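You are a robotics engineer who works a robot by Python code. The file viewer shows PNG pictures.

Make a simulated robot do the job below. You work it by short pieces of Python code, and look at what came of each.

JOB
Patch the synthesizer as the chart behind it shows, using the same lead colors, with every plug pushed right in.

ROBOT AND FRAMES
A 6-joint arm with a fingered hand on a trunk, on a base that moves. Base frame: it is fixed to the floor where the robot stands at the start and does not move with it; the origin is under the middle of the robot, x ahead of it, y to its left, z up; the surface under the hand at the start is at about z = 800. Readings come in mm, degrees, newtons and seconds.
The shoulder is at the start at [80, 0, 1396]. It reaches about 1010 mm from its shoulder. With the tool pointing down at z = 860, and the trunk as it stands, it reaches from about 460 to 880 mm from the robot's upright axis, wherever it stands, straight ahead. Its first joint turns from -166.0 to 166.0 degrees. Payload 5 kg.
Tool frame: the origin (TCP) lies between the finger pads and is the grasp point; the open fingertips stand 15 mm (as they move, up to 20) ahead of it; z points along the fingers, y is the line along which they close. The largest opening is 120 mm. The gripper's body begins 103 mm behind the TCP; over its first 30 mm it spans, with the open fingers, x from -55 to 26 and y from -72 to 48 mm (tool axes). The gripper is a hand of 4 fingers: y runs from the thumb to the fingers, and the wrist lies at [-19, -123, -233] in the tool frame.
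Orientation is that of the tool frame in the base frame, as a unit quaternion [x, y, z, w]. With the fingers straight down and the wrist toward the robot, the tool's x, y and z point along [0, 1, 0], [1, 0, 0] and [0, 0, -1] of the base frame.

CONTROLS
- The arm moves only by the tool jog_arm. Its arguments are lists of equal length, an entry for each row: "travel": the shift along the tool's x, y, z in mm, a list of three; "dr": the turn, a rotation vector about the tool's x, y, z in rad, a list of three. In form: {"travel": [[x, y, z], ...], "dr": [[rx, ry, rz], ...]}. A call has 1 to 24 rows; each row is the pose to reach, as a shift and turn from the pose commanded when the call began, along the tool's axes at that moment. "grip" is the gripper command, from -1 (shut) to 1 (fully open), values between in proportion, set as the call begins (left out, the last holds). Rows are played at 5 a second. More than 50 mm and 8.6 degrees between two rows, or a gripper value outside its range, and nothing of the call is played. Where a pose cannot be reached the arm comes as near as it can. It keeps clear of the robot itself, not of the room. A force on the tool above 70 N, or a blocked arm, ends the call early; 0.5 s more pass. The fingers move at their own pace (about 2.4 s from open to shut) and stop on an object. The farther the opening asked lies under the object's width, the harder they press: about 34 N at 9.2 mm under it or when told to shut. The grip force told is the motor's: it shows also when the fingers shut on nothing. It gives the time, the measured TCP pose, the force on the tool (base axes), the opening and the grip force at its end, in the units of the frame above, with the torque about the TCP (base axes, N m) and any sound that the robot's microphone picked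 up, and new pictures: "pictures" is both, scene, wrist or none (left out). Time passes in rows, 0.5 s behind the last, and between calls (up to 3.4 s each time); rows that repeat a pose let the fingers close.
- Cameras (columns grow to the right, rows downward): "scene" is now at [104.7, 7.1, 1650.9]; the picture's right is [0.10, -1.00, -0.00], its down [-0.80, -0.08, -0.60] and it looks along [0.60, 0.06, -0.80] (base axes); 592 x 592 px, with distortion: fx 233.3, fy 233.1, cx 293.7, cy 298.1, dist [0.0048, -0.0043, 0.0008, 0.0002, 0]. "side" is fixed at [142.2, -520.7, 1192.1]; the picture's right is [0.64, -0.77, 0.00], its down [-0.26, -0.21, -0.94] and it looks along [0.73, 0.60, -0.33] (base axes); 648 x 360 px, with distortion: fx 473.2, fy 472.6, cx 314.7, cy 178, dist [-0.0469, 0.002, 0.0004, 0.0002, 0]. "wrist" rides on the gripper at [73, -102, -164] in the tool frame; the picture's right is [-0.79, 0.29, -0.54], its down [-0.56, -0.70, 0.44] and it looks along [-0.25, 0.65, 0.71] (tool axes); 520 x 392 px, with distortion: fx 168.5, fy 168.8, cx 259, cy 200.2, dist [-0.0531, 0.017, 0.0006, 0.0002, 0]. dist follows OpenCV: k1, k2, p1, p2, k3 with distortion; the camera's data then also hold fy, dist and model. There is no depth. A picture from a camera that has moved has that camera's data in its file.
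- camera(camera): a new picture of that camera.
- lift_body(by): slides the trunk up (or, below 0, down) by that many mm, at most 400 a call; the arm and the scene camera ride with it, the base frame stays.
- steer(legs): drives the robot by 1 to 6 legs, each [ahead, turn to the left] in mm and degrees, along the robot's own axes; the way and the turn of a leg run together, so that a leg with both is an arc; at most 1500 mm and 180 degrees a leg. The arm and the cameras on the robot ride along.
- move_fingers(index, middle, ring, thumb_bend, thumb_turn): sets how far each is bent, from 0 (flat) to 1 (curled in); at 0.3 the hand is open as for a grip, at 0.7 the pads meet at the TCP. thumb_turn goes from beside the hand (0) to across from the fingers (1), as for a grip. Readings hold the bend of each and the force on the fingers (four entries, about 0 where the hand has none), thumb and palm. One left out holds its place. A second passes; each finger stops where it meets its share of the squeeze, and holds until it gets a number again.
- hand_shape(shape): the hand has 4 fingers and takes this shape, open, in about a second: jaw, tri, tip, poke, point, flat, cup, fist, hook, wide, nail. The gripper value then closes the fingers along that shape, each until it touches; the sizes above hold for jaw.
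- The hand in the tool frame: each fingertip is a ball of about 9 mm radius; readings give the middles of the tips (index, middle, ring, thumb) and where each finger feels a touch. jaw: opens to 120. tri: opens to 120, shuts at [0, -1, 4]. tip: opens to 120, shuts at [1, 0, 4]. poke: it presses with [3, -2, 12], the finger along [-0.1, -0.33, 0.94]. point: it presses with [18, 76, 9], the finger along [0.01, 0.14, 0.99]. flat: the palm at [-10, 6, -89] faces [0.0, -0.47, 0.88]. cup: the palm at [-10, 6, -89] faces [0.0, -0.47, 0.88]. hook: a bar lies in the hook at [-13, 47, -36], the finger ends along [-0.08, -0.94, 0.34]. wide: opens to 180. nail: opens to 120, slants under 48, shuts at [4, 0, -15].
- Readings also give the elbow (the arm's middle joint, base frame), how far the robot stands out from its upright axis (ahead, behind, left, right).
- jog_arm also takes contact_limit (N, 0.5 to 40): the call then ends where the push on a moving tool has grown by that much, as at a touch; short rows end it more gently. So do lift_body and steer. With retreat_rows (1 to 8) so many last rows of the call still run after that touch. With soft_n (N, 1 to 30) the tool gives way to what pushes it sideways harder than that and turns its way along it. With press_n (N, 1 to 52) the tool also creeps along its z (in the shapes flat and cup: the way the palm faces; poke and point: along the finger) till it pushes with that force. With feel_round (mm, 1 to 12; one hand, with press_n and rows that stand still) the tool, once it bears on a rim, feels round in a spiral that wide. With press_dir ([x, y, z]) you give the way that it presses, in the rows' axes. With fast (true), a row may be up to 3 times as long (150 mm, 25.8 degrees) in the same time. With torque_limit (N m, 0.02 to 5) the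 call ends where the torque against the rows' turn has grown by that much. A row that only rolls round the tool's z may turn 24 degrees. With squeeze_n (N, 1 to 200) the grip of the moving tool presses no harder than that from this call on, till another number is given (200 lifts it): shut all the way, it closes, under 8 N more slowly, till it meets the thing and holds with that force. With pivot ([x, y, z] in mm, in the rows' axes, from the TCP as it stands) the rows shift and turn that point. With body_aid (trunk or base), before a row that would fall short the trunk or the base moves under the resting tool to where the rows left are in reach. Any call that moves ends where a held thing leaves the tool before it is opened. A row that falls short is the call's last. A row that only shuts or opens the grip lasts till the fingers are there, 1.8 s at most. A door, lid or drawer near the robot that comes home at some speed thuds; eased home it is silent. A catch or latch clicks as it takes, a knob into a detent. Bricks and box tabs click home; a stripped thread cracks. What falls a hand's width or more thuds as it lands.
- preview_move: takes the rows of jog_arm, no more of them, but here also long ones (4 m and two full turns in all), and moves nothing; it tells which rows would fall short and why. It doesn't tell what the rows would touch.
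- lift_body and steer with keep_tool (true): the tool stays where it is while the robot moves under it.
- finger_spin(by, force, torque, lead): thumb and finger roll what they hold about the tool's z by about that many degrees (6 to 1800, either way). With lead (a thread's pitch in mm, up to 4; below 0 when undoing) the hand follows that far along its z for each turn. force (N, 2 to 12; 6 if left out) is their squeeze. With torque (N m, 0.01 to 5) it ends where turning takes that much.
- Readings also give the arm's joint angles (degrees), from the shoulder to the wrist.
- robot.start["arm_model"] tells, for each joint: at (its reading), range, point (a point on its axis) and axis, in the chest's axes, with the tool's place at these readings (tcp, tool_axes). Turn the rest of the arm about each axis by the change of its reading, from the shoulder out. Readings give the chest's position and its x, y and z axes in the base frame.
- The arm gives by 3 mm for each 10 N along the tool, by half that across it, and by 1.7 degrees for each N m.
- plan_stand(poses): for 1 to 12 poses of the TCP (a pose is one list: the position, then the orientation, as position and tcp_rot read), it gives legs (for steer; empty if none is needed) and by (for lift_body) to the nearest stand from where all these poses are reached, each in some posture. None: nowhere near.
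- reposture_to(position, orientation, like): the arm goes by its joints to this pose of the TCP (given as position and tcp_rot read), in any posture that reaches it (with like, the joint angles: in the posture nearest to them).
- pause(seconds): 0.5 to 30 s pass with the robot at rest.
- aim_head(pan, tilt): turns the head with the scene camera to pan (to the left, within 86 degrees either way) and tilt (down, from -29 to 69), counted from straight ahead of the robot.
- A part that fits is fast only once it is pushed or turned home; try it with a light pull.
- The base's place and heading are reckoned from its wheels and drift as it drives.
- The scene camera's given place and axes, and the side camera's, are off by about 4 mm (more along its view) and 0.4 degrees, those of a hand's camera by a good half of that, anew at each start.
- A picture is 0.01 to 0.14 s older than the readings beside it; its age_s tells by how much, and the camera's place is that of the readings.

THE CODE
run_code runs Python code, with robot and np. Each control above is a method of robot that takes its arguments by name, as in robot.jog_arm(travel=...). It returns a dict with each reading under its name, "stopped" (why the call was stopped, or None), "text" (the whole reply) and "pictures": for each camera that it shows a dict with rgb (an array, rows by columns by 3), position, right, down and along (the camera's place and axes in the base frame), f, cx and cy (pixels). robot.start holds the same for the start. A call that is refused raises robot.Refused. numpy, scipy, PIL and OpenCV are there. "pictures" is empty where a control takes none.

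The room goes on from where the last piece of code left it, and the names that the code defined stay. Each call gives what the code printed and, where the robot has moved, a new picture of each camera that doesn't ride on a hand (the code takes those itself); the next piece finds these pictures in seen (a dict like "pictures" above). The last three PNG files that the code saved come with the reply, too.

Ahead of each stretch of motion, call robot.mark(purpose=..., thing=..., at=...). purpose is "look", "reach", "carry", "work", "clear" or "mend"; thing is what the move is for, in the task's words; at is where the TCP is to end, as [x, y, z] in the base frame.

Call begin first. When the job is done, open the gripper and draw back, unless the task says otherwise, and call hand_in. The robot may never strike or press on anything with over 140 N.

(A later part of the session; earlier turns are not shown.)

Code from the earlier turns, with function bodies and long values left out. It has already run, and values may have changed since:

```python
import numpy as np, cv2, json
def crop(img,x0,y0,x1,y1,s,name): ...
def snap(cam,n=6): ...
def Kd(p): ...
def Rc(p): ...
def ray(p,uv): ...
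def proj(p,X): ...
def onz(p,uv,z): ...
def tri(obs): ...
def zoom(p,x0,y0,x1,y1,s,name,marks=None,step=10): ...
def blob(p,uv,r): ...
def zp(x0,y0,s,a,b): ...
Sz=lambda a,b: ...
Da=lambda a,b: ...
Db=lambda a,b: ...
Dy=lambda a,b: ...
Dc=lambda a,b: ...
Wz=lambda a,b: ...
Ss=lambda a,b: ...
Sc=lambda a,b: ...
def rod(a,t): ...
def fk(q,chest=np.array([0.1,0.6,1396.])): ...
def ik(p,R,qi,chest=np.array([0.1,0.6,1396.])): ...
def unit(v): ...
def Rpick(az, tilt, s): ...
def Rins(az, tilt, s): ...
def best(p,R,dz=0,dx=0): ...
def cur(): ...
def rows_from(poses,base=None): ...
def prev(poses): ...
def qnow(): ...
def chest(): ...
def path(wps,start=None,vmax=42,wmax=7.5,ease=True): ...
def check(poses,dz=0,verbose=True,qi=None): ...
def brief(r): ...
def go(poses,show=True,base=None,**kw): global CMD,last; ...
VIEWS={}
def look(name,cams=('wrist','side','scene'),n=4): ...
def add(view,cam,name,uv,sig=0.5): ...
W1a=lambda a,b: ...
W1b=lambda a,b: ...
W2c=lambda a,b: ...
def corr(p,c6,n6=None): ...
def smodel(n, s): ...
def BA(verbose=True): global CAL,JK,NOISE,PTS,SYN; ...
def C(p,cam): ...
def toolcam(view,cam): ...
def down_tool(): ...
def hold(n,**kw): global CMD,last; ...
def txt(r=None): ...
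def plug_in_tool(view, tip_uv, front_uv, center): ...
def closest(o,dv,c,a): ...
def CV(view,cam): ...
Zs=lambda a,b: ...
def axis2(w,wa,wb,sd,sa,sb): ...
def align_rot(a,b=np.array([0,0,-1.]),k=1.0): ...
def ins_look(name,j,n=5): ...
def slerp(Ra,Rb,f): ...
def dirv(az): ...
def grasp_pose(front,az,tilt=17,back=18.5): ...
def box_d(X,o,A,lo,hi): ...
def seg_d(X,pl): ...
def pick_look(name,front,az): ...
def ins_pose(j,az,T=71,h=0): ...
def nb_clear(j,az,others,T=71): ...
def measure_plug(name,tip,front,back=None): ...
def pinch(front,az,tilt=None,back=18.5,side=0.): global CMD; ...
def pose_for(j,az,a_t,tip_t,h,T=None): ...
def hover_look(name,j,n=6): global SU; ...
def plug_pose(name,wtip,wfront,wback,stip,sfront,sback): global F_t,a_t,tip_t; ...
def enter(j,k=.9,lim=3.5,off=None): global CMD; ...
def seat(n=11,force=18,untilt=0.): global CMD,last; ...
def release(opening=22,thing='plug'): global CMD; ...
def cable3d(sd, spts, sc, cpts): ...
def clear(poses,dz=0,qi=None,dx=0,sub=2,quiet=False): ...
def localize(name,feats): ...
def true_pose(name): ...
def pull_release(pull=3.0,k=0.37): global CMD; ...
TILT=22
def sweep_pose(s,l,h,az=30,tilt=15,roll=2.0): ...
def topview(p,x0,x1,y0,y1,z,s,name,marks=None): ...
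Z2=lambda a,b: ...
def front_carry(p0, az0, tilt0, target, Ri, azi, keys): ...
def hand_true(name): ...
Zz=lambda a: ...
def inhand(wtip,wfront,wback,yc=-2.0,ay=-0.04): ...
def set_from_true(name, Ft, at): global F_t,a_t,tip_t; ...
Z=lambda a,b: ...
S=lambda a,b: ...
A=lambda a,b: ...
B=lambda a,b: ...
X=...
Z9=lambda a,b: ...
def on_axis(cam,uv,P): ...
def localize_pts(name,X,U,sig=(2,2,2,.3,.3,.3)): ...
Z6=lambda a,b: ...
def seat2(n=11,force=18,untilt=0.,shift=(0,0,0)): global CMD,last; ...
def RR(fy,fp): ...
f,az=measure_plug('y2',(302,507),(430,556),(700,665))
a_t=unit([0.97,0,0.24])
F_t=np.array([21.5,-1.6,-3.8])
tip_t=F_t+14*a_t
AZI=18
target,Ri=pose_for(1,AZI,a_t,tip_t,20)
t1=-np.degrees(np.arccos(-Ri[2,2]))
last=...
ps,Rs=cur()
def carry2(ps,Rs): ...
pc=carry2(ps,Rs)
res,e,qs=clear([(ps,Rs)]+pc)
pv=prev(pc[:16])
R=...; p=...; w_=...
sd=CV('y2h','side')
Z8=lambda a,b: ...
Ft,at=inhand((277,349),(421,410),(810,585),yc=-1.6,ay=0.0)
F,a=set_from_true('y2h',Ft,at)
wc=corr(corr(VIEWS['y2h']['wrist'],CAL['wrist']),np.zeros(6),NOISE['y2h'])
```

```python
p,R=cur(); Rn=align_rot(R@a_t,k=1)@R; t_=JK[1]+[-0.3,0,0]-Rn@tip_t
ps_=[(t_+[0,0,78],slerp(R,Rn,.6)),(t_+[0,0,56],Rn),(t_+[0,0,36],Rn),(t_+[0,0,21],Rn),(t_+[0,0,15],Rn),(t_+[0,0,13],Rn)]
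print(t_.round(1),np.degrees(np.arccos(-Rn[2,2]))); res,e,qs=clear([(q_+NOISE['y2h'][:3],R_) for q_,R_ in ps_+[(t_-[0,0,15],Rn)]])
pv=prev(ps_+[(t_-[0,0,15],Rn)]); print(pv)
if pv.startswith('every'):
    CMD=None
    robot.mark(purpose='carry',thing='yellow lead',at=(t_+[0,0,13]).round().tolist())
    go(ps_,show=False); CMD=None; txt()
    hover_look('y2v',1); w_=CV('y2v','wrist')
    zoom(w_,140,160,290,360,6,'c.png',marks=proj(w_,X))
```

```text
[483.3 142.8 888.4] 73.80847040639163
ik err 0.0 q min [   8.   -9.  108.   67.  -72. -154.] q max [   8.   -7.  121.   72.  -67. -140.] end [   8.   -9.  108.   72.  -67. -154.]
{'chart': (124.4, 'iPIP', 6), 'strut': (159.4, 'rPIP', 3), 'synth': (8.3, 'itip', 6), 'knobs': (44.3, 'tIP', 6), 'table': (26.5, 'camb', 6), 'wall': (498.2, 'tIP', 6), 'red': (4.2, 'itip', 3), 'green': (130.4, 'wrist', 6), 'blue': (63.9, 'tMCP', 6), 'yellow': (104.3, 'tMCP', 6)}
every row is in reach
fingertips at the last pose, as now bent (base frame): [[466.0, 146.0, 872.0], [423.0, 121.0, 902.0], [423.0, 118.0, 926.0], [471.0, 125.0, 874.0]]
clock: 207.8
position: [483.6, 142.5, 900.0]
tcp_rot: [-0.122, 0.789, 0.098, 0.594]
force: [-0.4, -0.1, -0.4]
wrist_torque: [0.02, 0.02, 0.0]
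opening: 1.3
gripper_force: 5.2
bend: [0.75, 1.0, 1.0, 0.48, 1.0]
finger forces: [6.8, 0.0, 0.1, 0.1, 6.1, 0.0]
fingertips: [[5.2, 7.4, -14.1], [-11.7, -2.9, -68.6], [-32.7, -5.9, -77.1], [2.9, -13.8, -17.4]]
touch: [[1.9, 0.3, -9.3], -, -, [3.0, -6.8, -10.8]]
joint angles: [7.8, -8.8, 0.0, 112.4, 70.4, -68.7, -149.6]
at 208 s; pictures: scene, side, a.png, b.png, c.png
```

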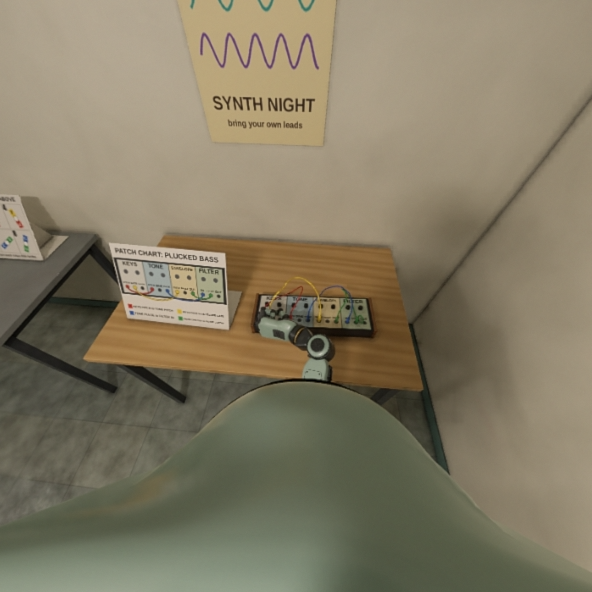

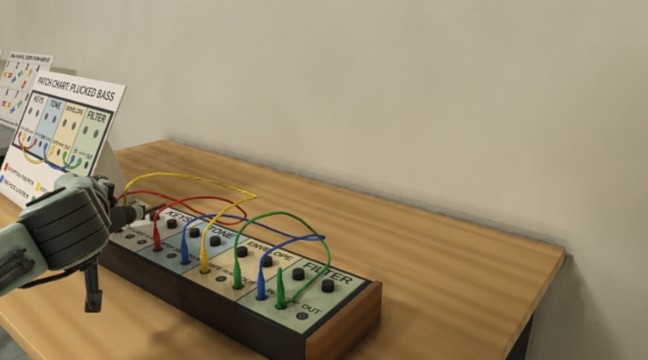

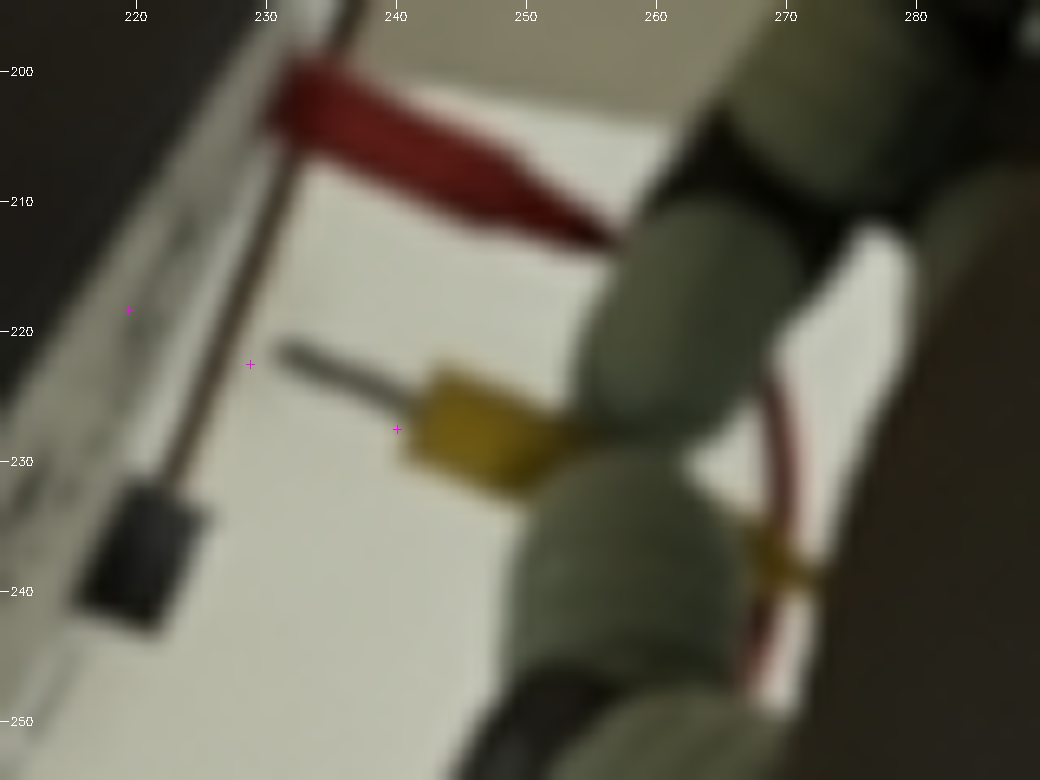

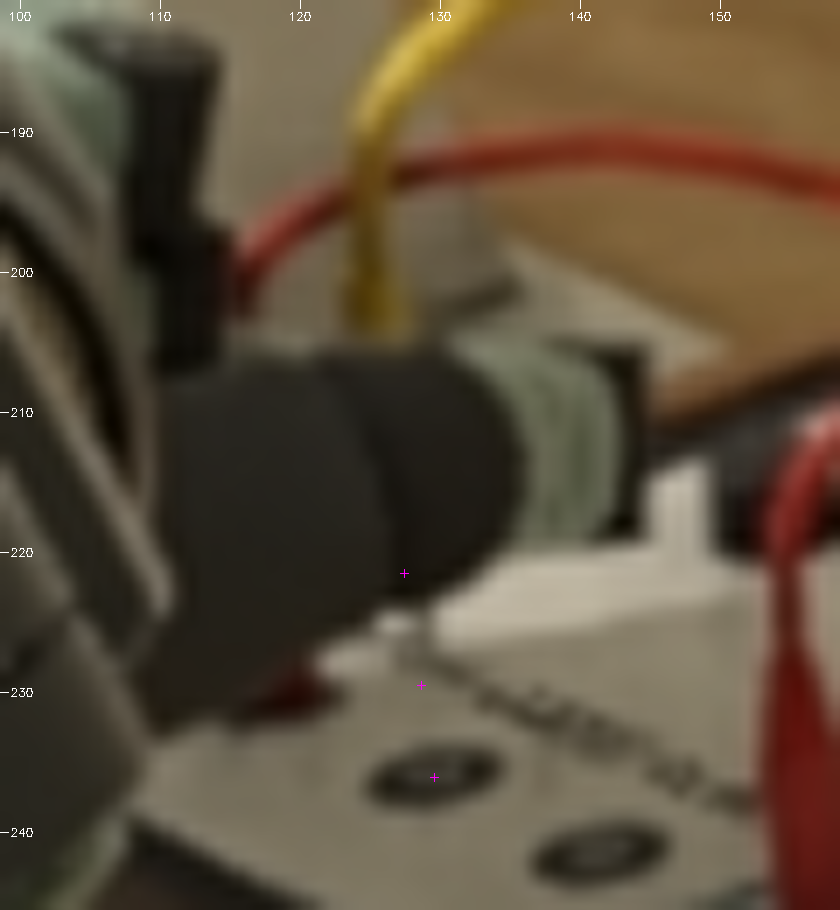

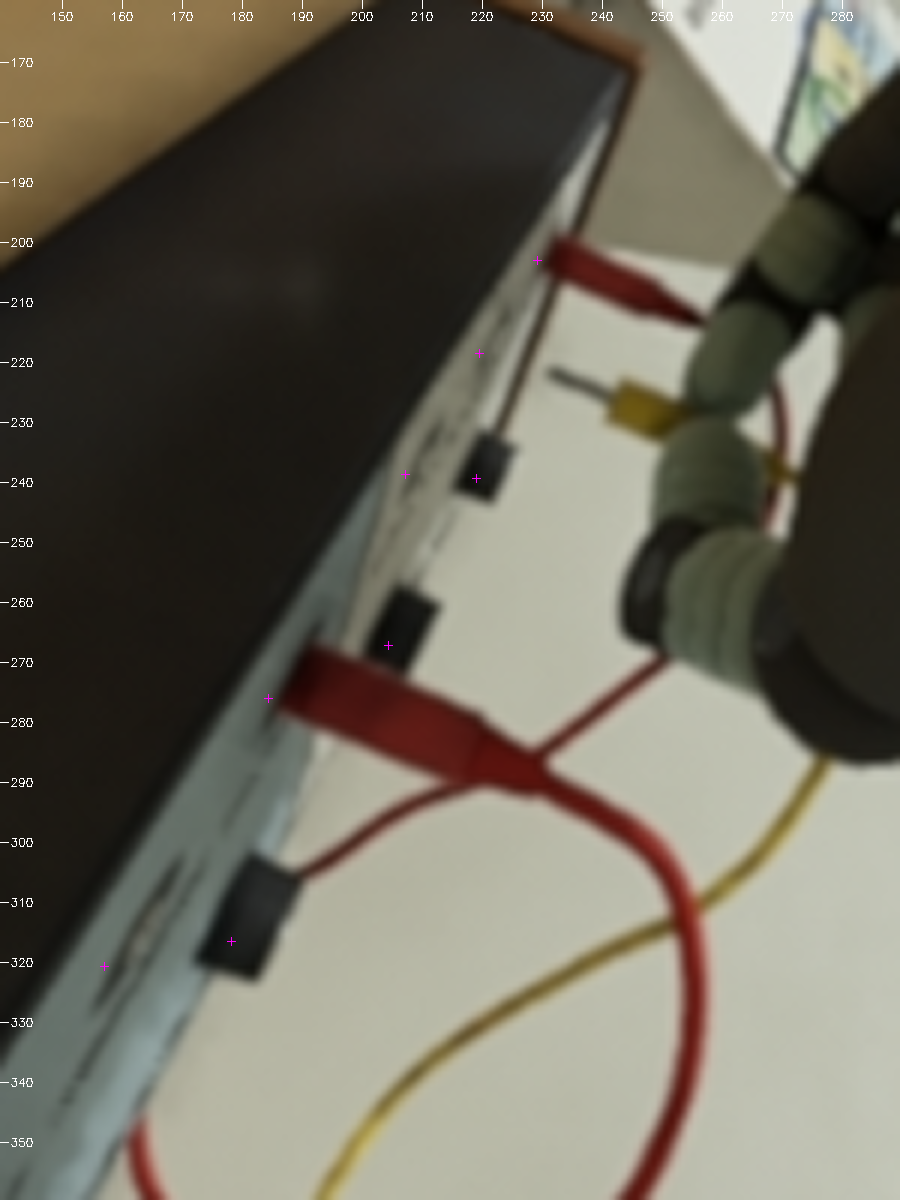

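```python
Z6=lambda a,b:zp(140,160,6,a,b)
localize_pts('y2v',[smodel(n,SYN) for n in ('J0','K0','K1','J3','K2','J4')],[Z6(548,253),Z6(485,467),Z6(401,632),Z6(292,679),Z6(250,917),Z6(139,936)],sig=(5,5,3,.3,.3,.5))
Ft,at=inhand((277,349),(421,410),(810,585),yc=-1.6,ay=0.0)
F,a=set_from_true('y2v',Ft,at); print(F.round(1),a.round(3),'tip rel',(F+14*a-JK[1]).round(1))
sd=CV('y2v','side'); zoom(sd,108,185,148,245,15,'a.png',marks=proj(sd,[JK[1],F+14*a,F,F-28*a,F-40*a]))
```

```text
hand offset [-0.57 -2.99 -1.7   0.08 -0.12 -0.3 ] res px [-0.1 -0.   0.2  0.2 -0.  -0.1 -0.1 -0.   0.2  0.3 -0.1 -0.2]
[476.7 136.  879.2] [ 0.003  0.009 -1.   ] tip rel [ 1.   0.8 11.6]
at 208 s; pictures: a.png
```

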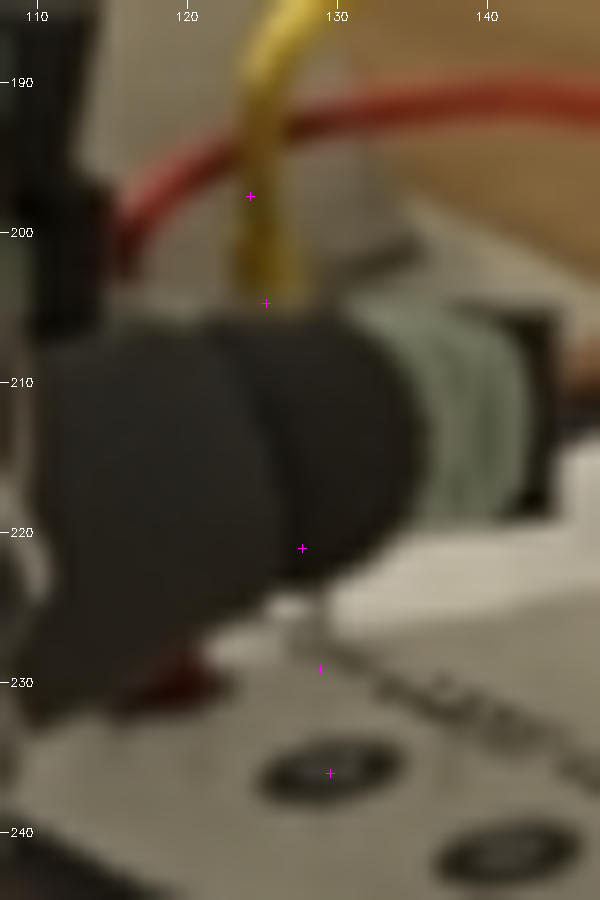

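```python
robot.mark(purpose='work',thing='yellow lead',at=(cur()[0]-[1,1,27]).round().tolist())
enter(1,k=0.5,off=np.array([0.3,0.2,0]))
ins_look('y2i',1); w_=CV('y2i','wrist')
zoom(w_,210,195,290,255,13,'b.png')
zoom(w_,140,160,290,360,6,'c.png',marks=proj(w_,X))
```

```text
camera height 28.125034041474237 tilt 73.87532067571775
clock: 210.5
position: [482.0, 142.1, 882.6]
tcp_rot: [-0.122, 0.79, 0.097, 0.593]
force: [-0.2, 1.8, -2.3]
wrist_torque: [0.08, -0.02, -0.06]
opening: 0.0
gripper_force: 11.8
shape: nail
bend: [0.75, 1.0, 1.0, 0.48, 1.0]
finger forces: [10.1, 0.0, 0.0, 0.0, 9.0, 0.1]
fingertips: [[7.1, 8.0, -14.1], [-10.7, -3.5, -69.9], [-33.0, -4.1, -77.7], [3.4, -13.3, -15.2]]
touch: [[7.3, 2.3, -7.2], -, -, [2.0, -6.7, -9.8]]
joint angles: [7.9, -9.3, 0.0, 110.0, 71.6, -67.7, -152.5]
elbow: [-25.2, 3.4, 939.1]
joints allow a turn about the tool's z of: [80.0, -70.0]
trunk travel left (down, up): [-627.0, 213.0]
robot x, y, heading: [-77.6, -2.2, 0.4]
stands out: [570.0, 296.0, 338.0, 338.0]
chest position: [-78.9, 0.4, 1347.5]
chest axes: [[1.0, 0.0009, -0.0001], [-0.0009, 1.0, -0.0001], [0.0001, 0.0001, 1.0]]
head pan, tilt: [5.6, 53.1]
stopped in row 10: the force on the tool changed by as much as was asked; the commanded pose now lies on the row's line, as far along as the tool got
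tip rel jack [-0.7  0.3 -5.8] [-0.2, 1.8, -2.3]
front above panel (if not slipped) [-0.7  0.2  8.2]
at 211 s; pictures: scene, side, a.png, b.png, c.png
```

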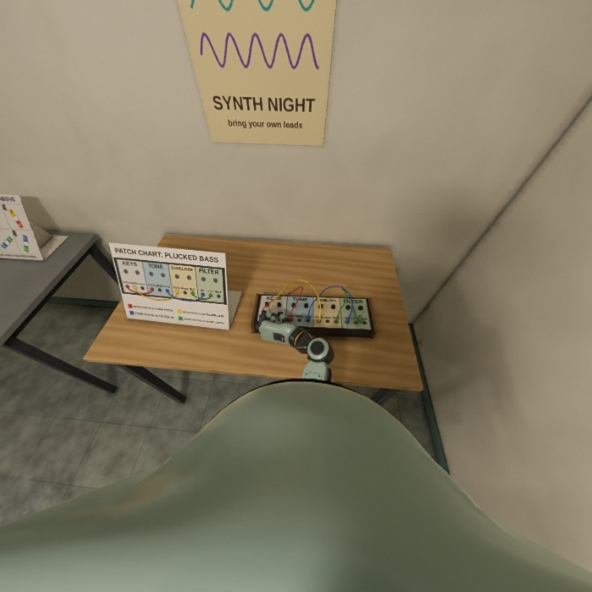

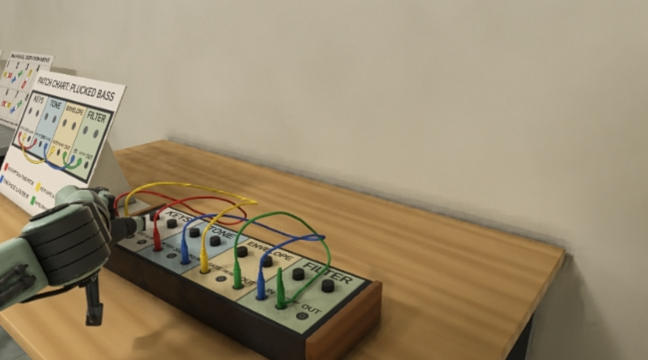

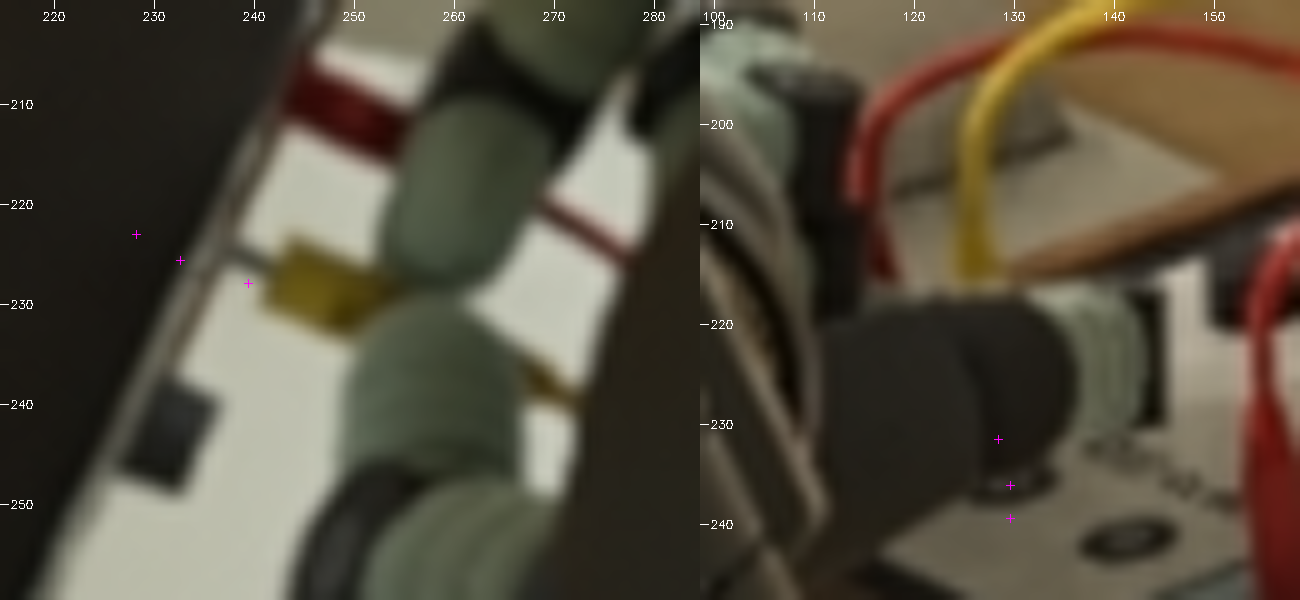

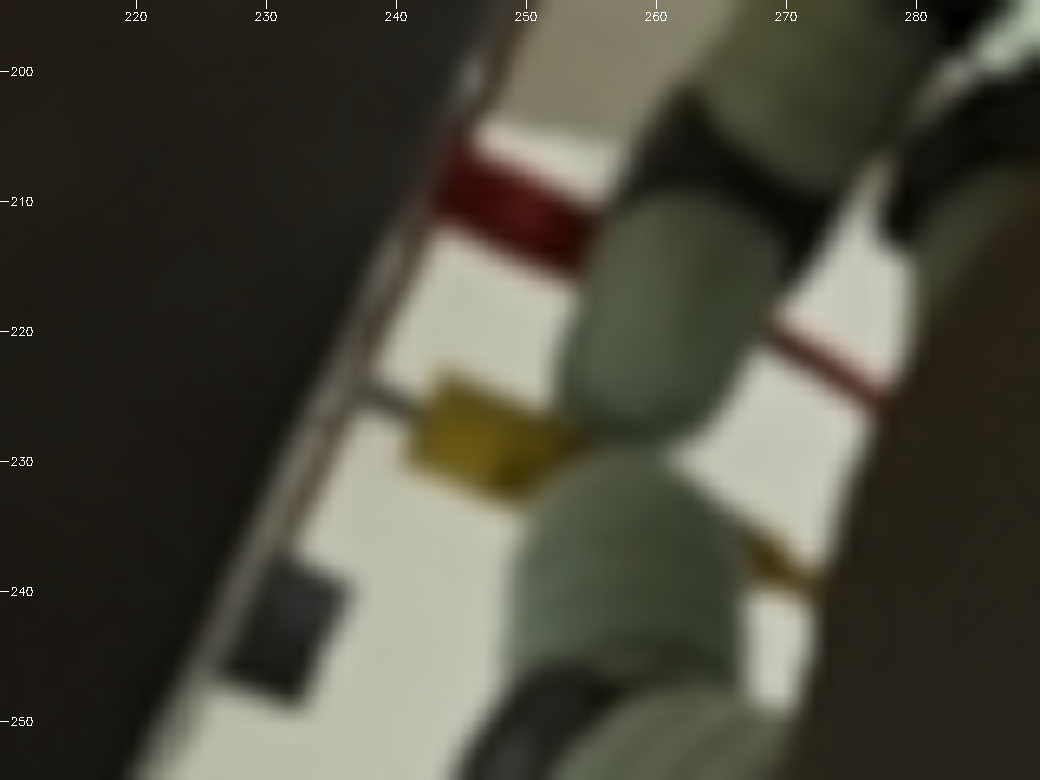

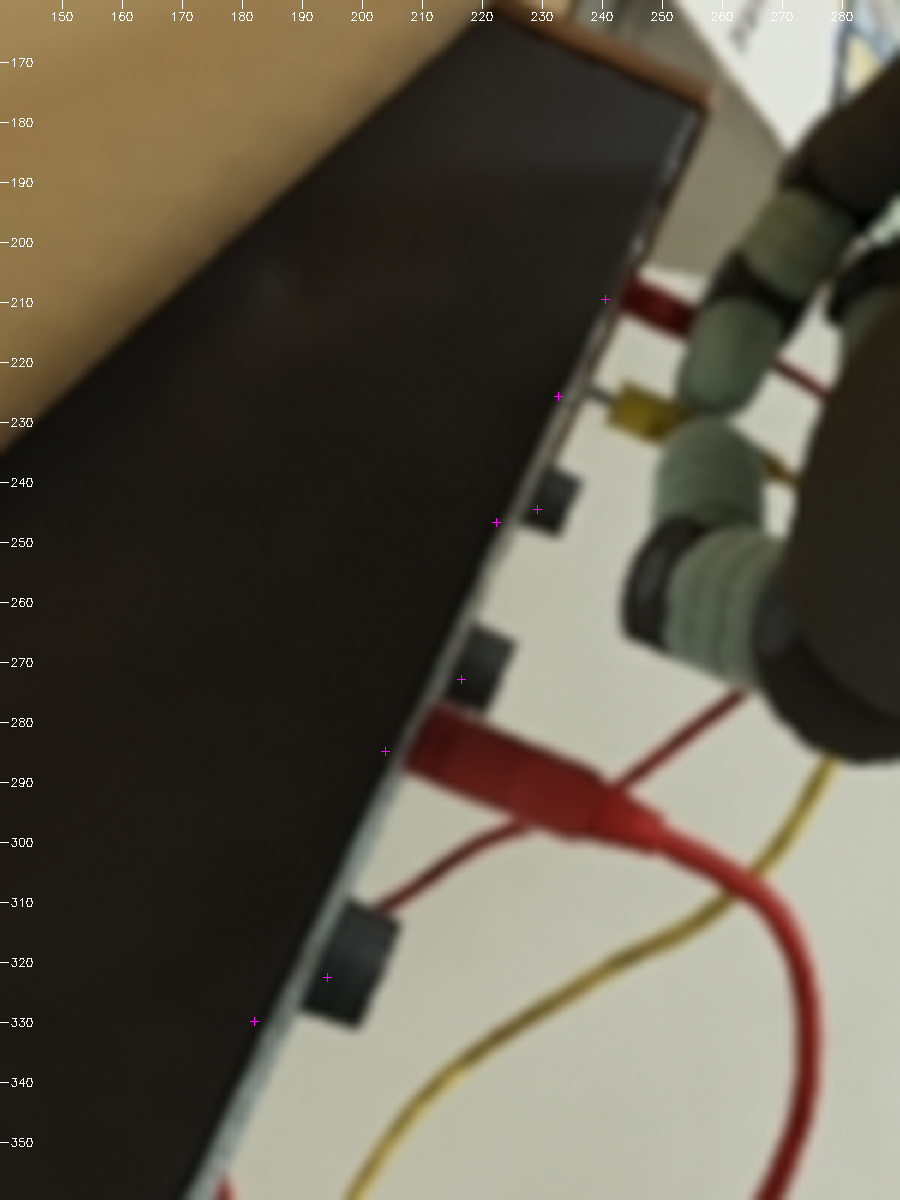

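```python
robot.mark(purpose='work',thing='yellow lead',at=(cur()[0]+[0,0,-11]).round().tolist())
seat2(11,18,untilt=0,shift=(0,0.4,0))
ins_look('y2s',1)
```

```text
clock: 212.9
position: [481.2, 142.7, 872.1]
tcp_rot: [-0.124, 0.789, 0.094, 0.594]
force: [-2.6, -2.9, 17.4]
mean force: [-0.89, 0.02, 15.35]
wrist_torque: [-0.03, 0.15, 0.02]
opening: 0.0
gripper_force: 25.1
bend: [0.75, 1.0, 1.0, 0.48, 1.0]
finger forces: [26.0, 0.0, 0.0, 0.0, 26.9, 0.0]
fingertips: [[4.7, 7.4, -14.3], [-10.7, -3.5, -69.9], [-33.0, -4.1, -77.7], [0.3, -12.9, -16.9]]
touch: [[2.8, 1.6, -8.0], -, -, [-0.2, -7.3, -8.9]]
joint angles: [7.7, -9.2, 0.0, 108.2, 72.0, -66.9, -154.5]
heard: snap
front above panel (if not slipped) [-1.4  0.7 -2.3]
at 213 s; pictures: scene, side, a.png
```

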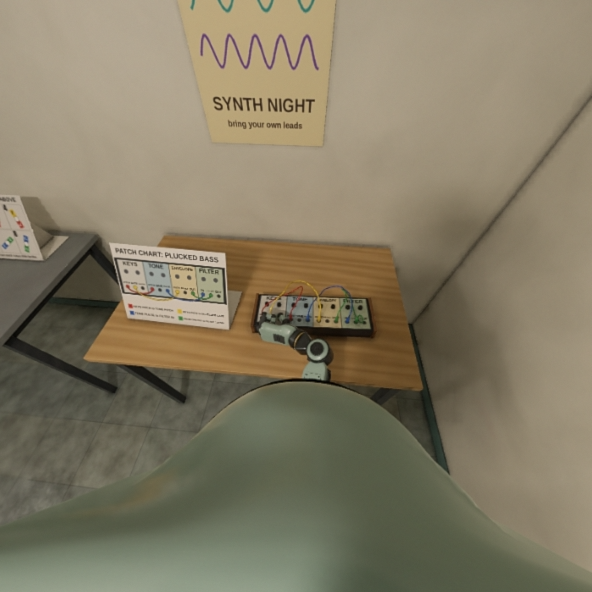

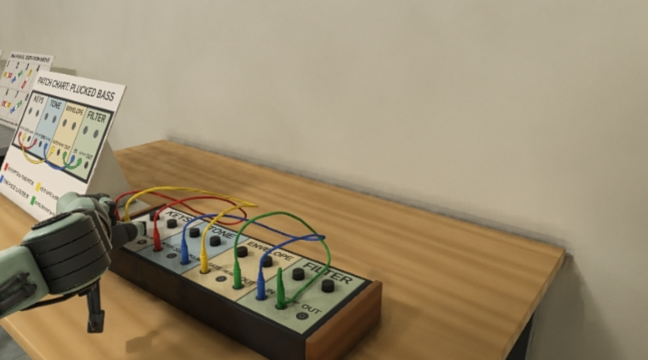

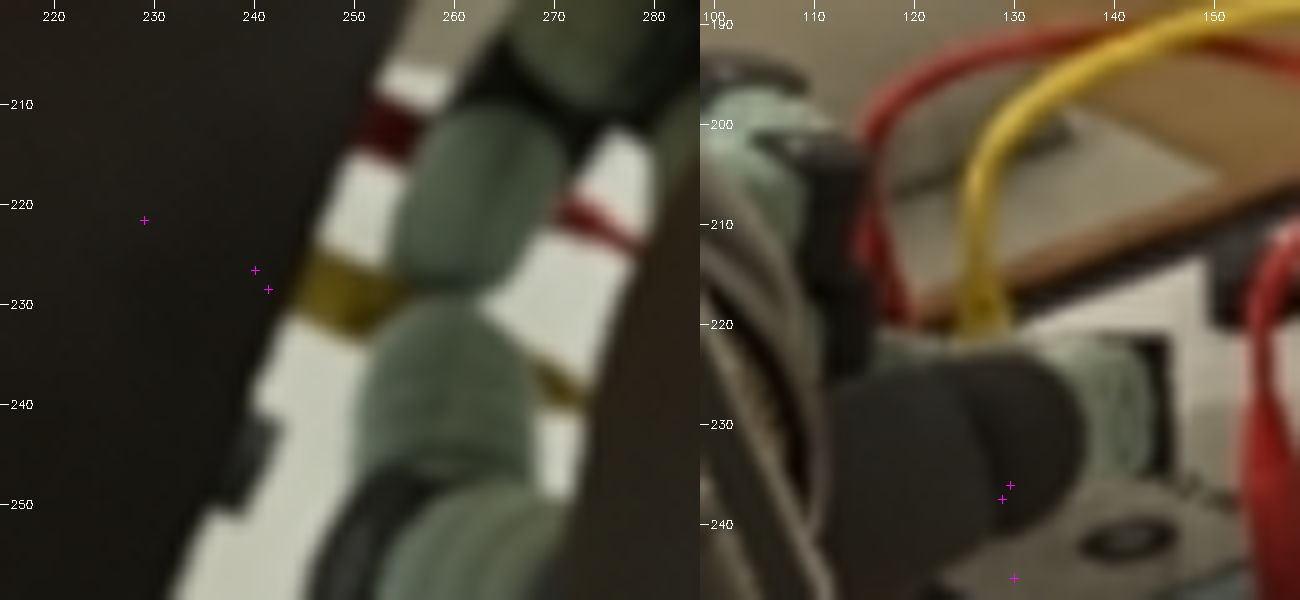

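```python
pull_release(k=0.455)
txt()
if last['force'][2]<-0.8 and last['position'][2]<879:
    release(19,'yellow lead')
ins_look('y2r',1)
```

```text
pull [480.8, 143.2, 873.0] [-0.8, 0.3, 2.2] []
clock: 214.2
position: [480.8, 143.2, 873.0]
tcp_rot: [-0.126, 0.79, 0.093, 0.592]
force: [-0.8, 0.3, 2.2]
wrist_torque: [-0.04, 0.03, 0.03]
opening: 0.0
gripper_force: 11.5
bend: [0.75, 1.0, 1.0, 0.48, 1.0]
finger forces: [12.5, 0.1, 0.0, 0.0, 14.7, 0.0]
fingertips: [[5.3, 8.0, -13.9], [-10.8, -2.4, -71.2], [-33.3, -4.5, -79.2], [3.6, -13.9, -16.1]]
touch: [[3.9, 1.2, -8.0], -, -, [0.5, -6.5, -9.0]]
joint angles: [7.8, -9.3, 0.0, 108.8, 71.5, -67.4, -153.8]
front above panel (if not slipped) [-1.9  1.1 -1.3]
at 214 s; pictures: scene, side, a.png
```

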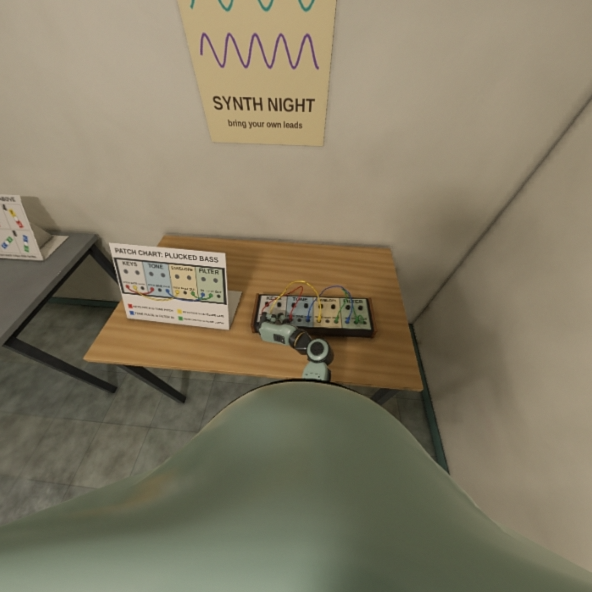

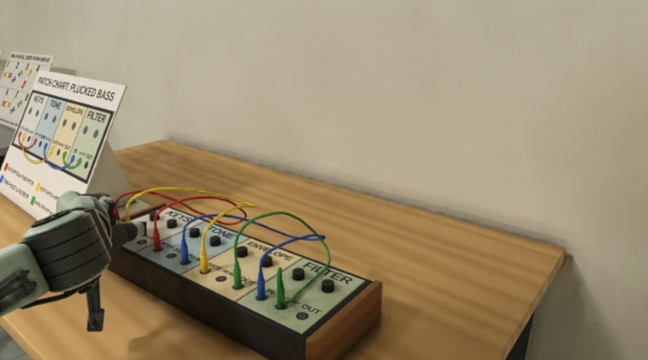

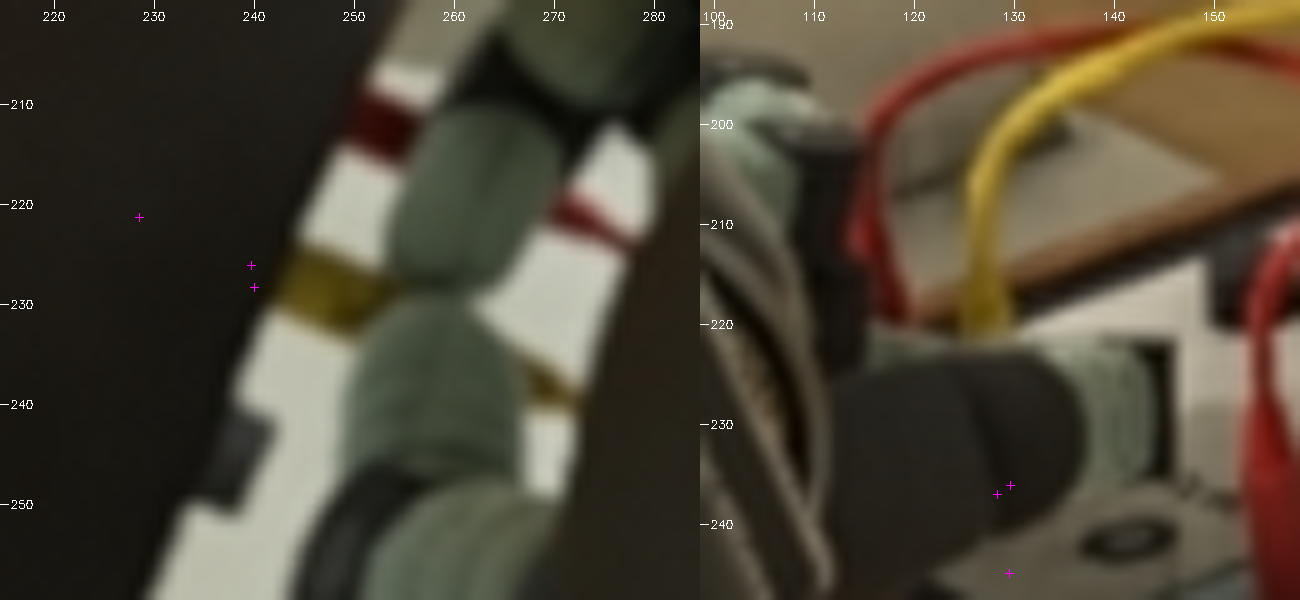

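```python
pC,RC=CMD
go([(pC+[0,0,1.0],RC),(pC+[0,0,1.8],RC),(pC+[0,0,1.8],RC)],show=False); txt()
if last['force'][2]<-0.5 and last['position'][2]<879:
    release(19,'yellow lead')
ins_look('y2r',1); txt()
```

```text
clock: 214.9
position: [481.0, 142.3, 873.9]
tcp_rot: [-0.125, 0.791, 0.093, 0.592]
force: [0.1, 0.8, -2.4]
wrist_torque: [0.01, -0.01, 0.04]
opening: 0.0
gripper_force: 11.4
bend: [0.75, 1.0, 1.0, 0.48, 1.0]
finger forces: [11.9, 0.1, 0.1, 0.0, 14.6, 0.1]
fingertips: [[5.3, 8.0, -13.9], [-10.7, -2.9, -69.8], [-33.3, -4.5, -79.2], [3.6, -13.9, -16.1]]
touch: [[4.8, 0.4, -8.5], -, -, [2.1, -6.4, -9.0]]
joint angles: [7.8, -9.3, 0.0, 109.0, 71.5, -67.4, -153.6]
open 20.3 [-0.4, 0.2, -0.8] [0.1, 0.0, 0.1, 0.0, 0.0, 0.1]
front above panel (if not slipped) [-1.6  0.2 -0.3]
clock: 216.6
position: [481.1, 142.3, 874.0]
tcp_rot: [-0.125, 0.791, 0.093, 0.592]
force: [-0.4, 0.2, -0.8]
mean force: [0.16, 0.27, -0.23]
wrist_torque: [0.04, 0.0, 0.01]
opening: 20.3
gripper_force: 0.1
bend: [0.72, 0.93, 0.95, 0.48, 1.0]
finger forces: [0.1, 0.0, 0.1, 0.0, 0.0, 0.1]
fingertips: [[4.4, 18.3, -15.4], [-10.9, -3.6, -55.9], [-32.9, -7.8, -65.0], [2.4, -19.9, -16.6]]
joint angles: [7.8, -9.3, 0.0, 108.9, 71.5, -67.4, -153.6]
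at 217 s; pictures: scene, side, a.png
```

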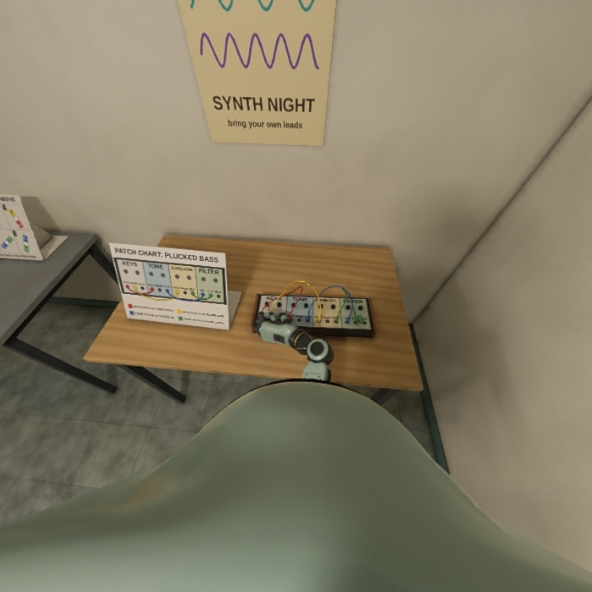

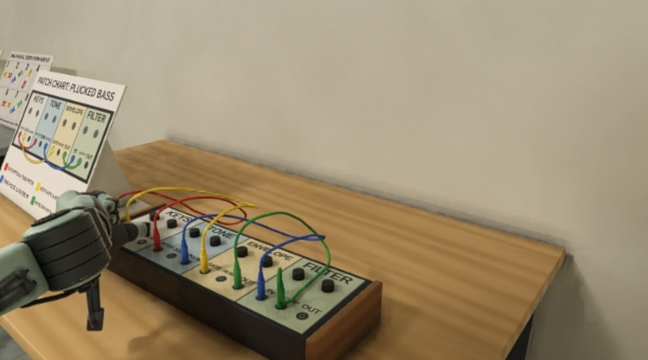

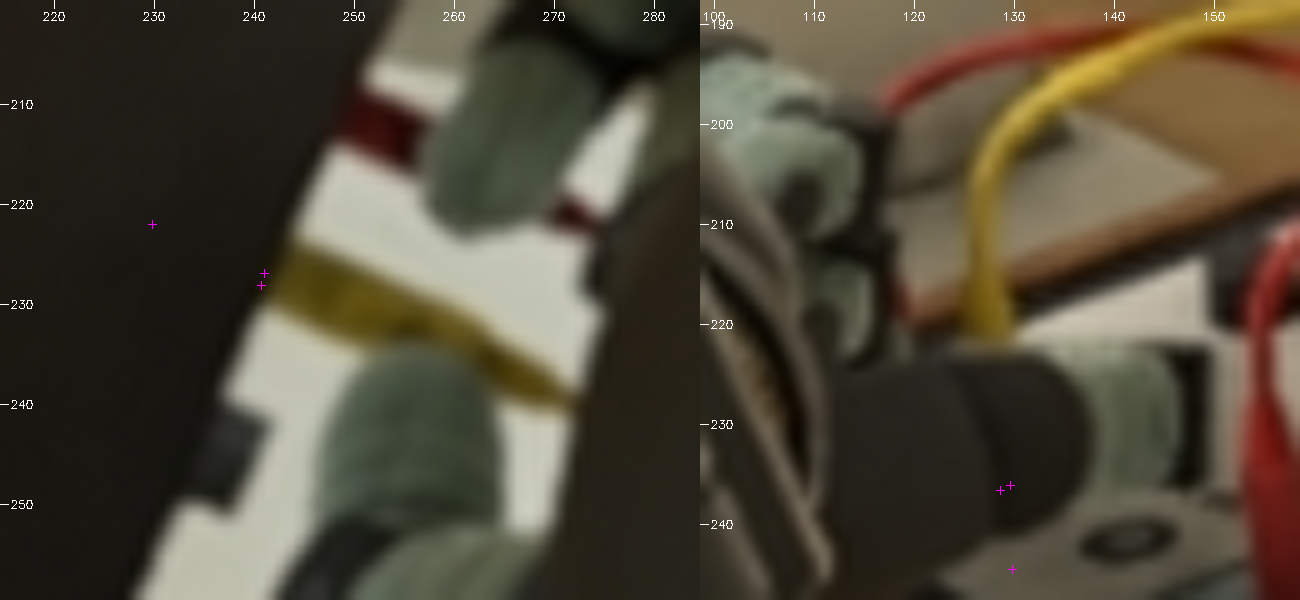

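```python
p,R=cur(); bk=-dirv(18)
r1=[(p+bk*6+[0,0,3],R),(p+bk*15+[0,0,12],R),(p+bk*20+[0,0,36],R),(p+bk*22+[0,0,70],R),(p+bk*23+[0,0,100],R)]
r2=[(p+bk*23+[0,0,z],R) for z in (118,145,175,200,215,222)]
res,e,qs=clear([(q_+NOISE['y2v'][:3],R_) for q_,R_ in r1+r2]); pv=prev(r1+r2); print(pv)
if pv.startswith('every') and res['red'][0]>0:
    CMD=None
    robot.mark(purpose='clear',thing='yellow lead',at=r2[-1][0].round().tolist())
    go(r1,show=False); print(last['position'],last['force'],last['finger forces'],last['stopped'])
    V=look('f1',cams=('wrist',),n=5)
    if not last['stopped'] and np.linalg.norm(last['force'])<3:
        go(r2,show=False,grip=1); txt()
    V=look('f2',n=8)
    zoom(CV('f1','wrist'),0,120,300,392,4,'a.png',step=20)
    zoom(CV('f2','side'),80,170,390,340,4,'b.png',step=20)
    zoom(CV('f2','wrist'),0,0,520,392,2,'c.png',step=20)
```

```text
ik err 0.0 q min [   9.  -11.  110.   63.  -85. -154.] q max [  10.    1.  139.   72.  -68. -116.] end [  10.    1.  139.   63.  -85. -116.]
{'chart': (130.5, 'iPIP', 0), 'strut': (164.8, 'rPIP', 0), 'synth': (11.8, 'itip', 0), 'knobs': (55.3, 'tIP', 0), 'table': (30.7, 'camb', 0), 'wall': (508.4, 'tIP', 0), 'red': (14.3, 'itip', 0), 'green': (139.8, 'wrist', 0), 'blue': (67.1, 'tMCP', 0), 'yellow': (106.2, 'tMCP', 0)}
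every row is in reach
fingertips at the last pose, as now bent (base frame): [[439.0, 148.0, 1097.0], [412.0, 115.0, 1123.0], [411.0, 110.0, 1146.0], [450.0, 110.0, 1098.0]]
[458.0, 134.1, 974.7] [0.0, 0.4, -0.1] [0.1, 0.1, 0.0, 0.1, 0.1, 0.1] None
clock: 219.7
position: [459.2, 133.2, 1095.8]
tcp_rot: [-0.125, 0.791, 0.093, 0.592]
force: [0.3, 0.5, -0.4]
wrist_torque: [-0.03, 0.01, 0.01]
opening: 111.0
gripper_force: 0.0
bend: [0.31, 0.93, 0.95, 0.33, 0.97]
finger forces: [0.0, 0.0, 0.0, 0.1, 0.1, 0.0]
fingertips: [[0.3, 67.2, 4.4], [-10.9, -3.6, -55.9], [-32.6, -8.2, -65.9], [0.0, -68.7, 2.7]]
joint angles: [10.0, 1.4, 0.0, 139.4, 63.3, -85.7, -115.4]
at 225 s; pictures: scene, side, a.png, b.png, c.png
```

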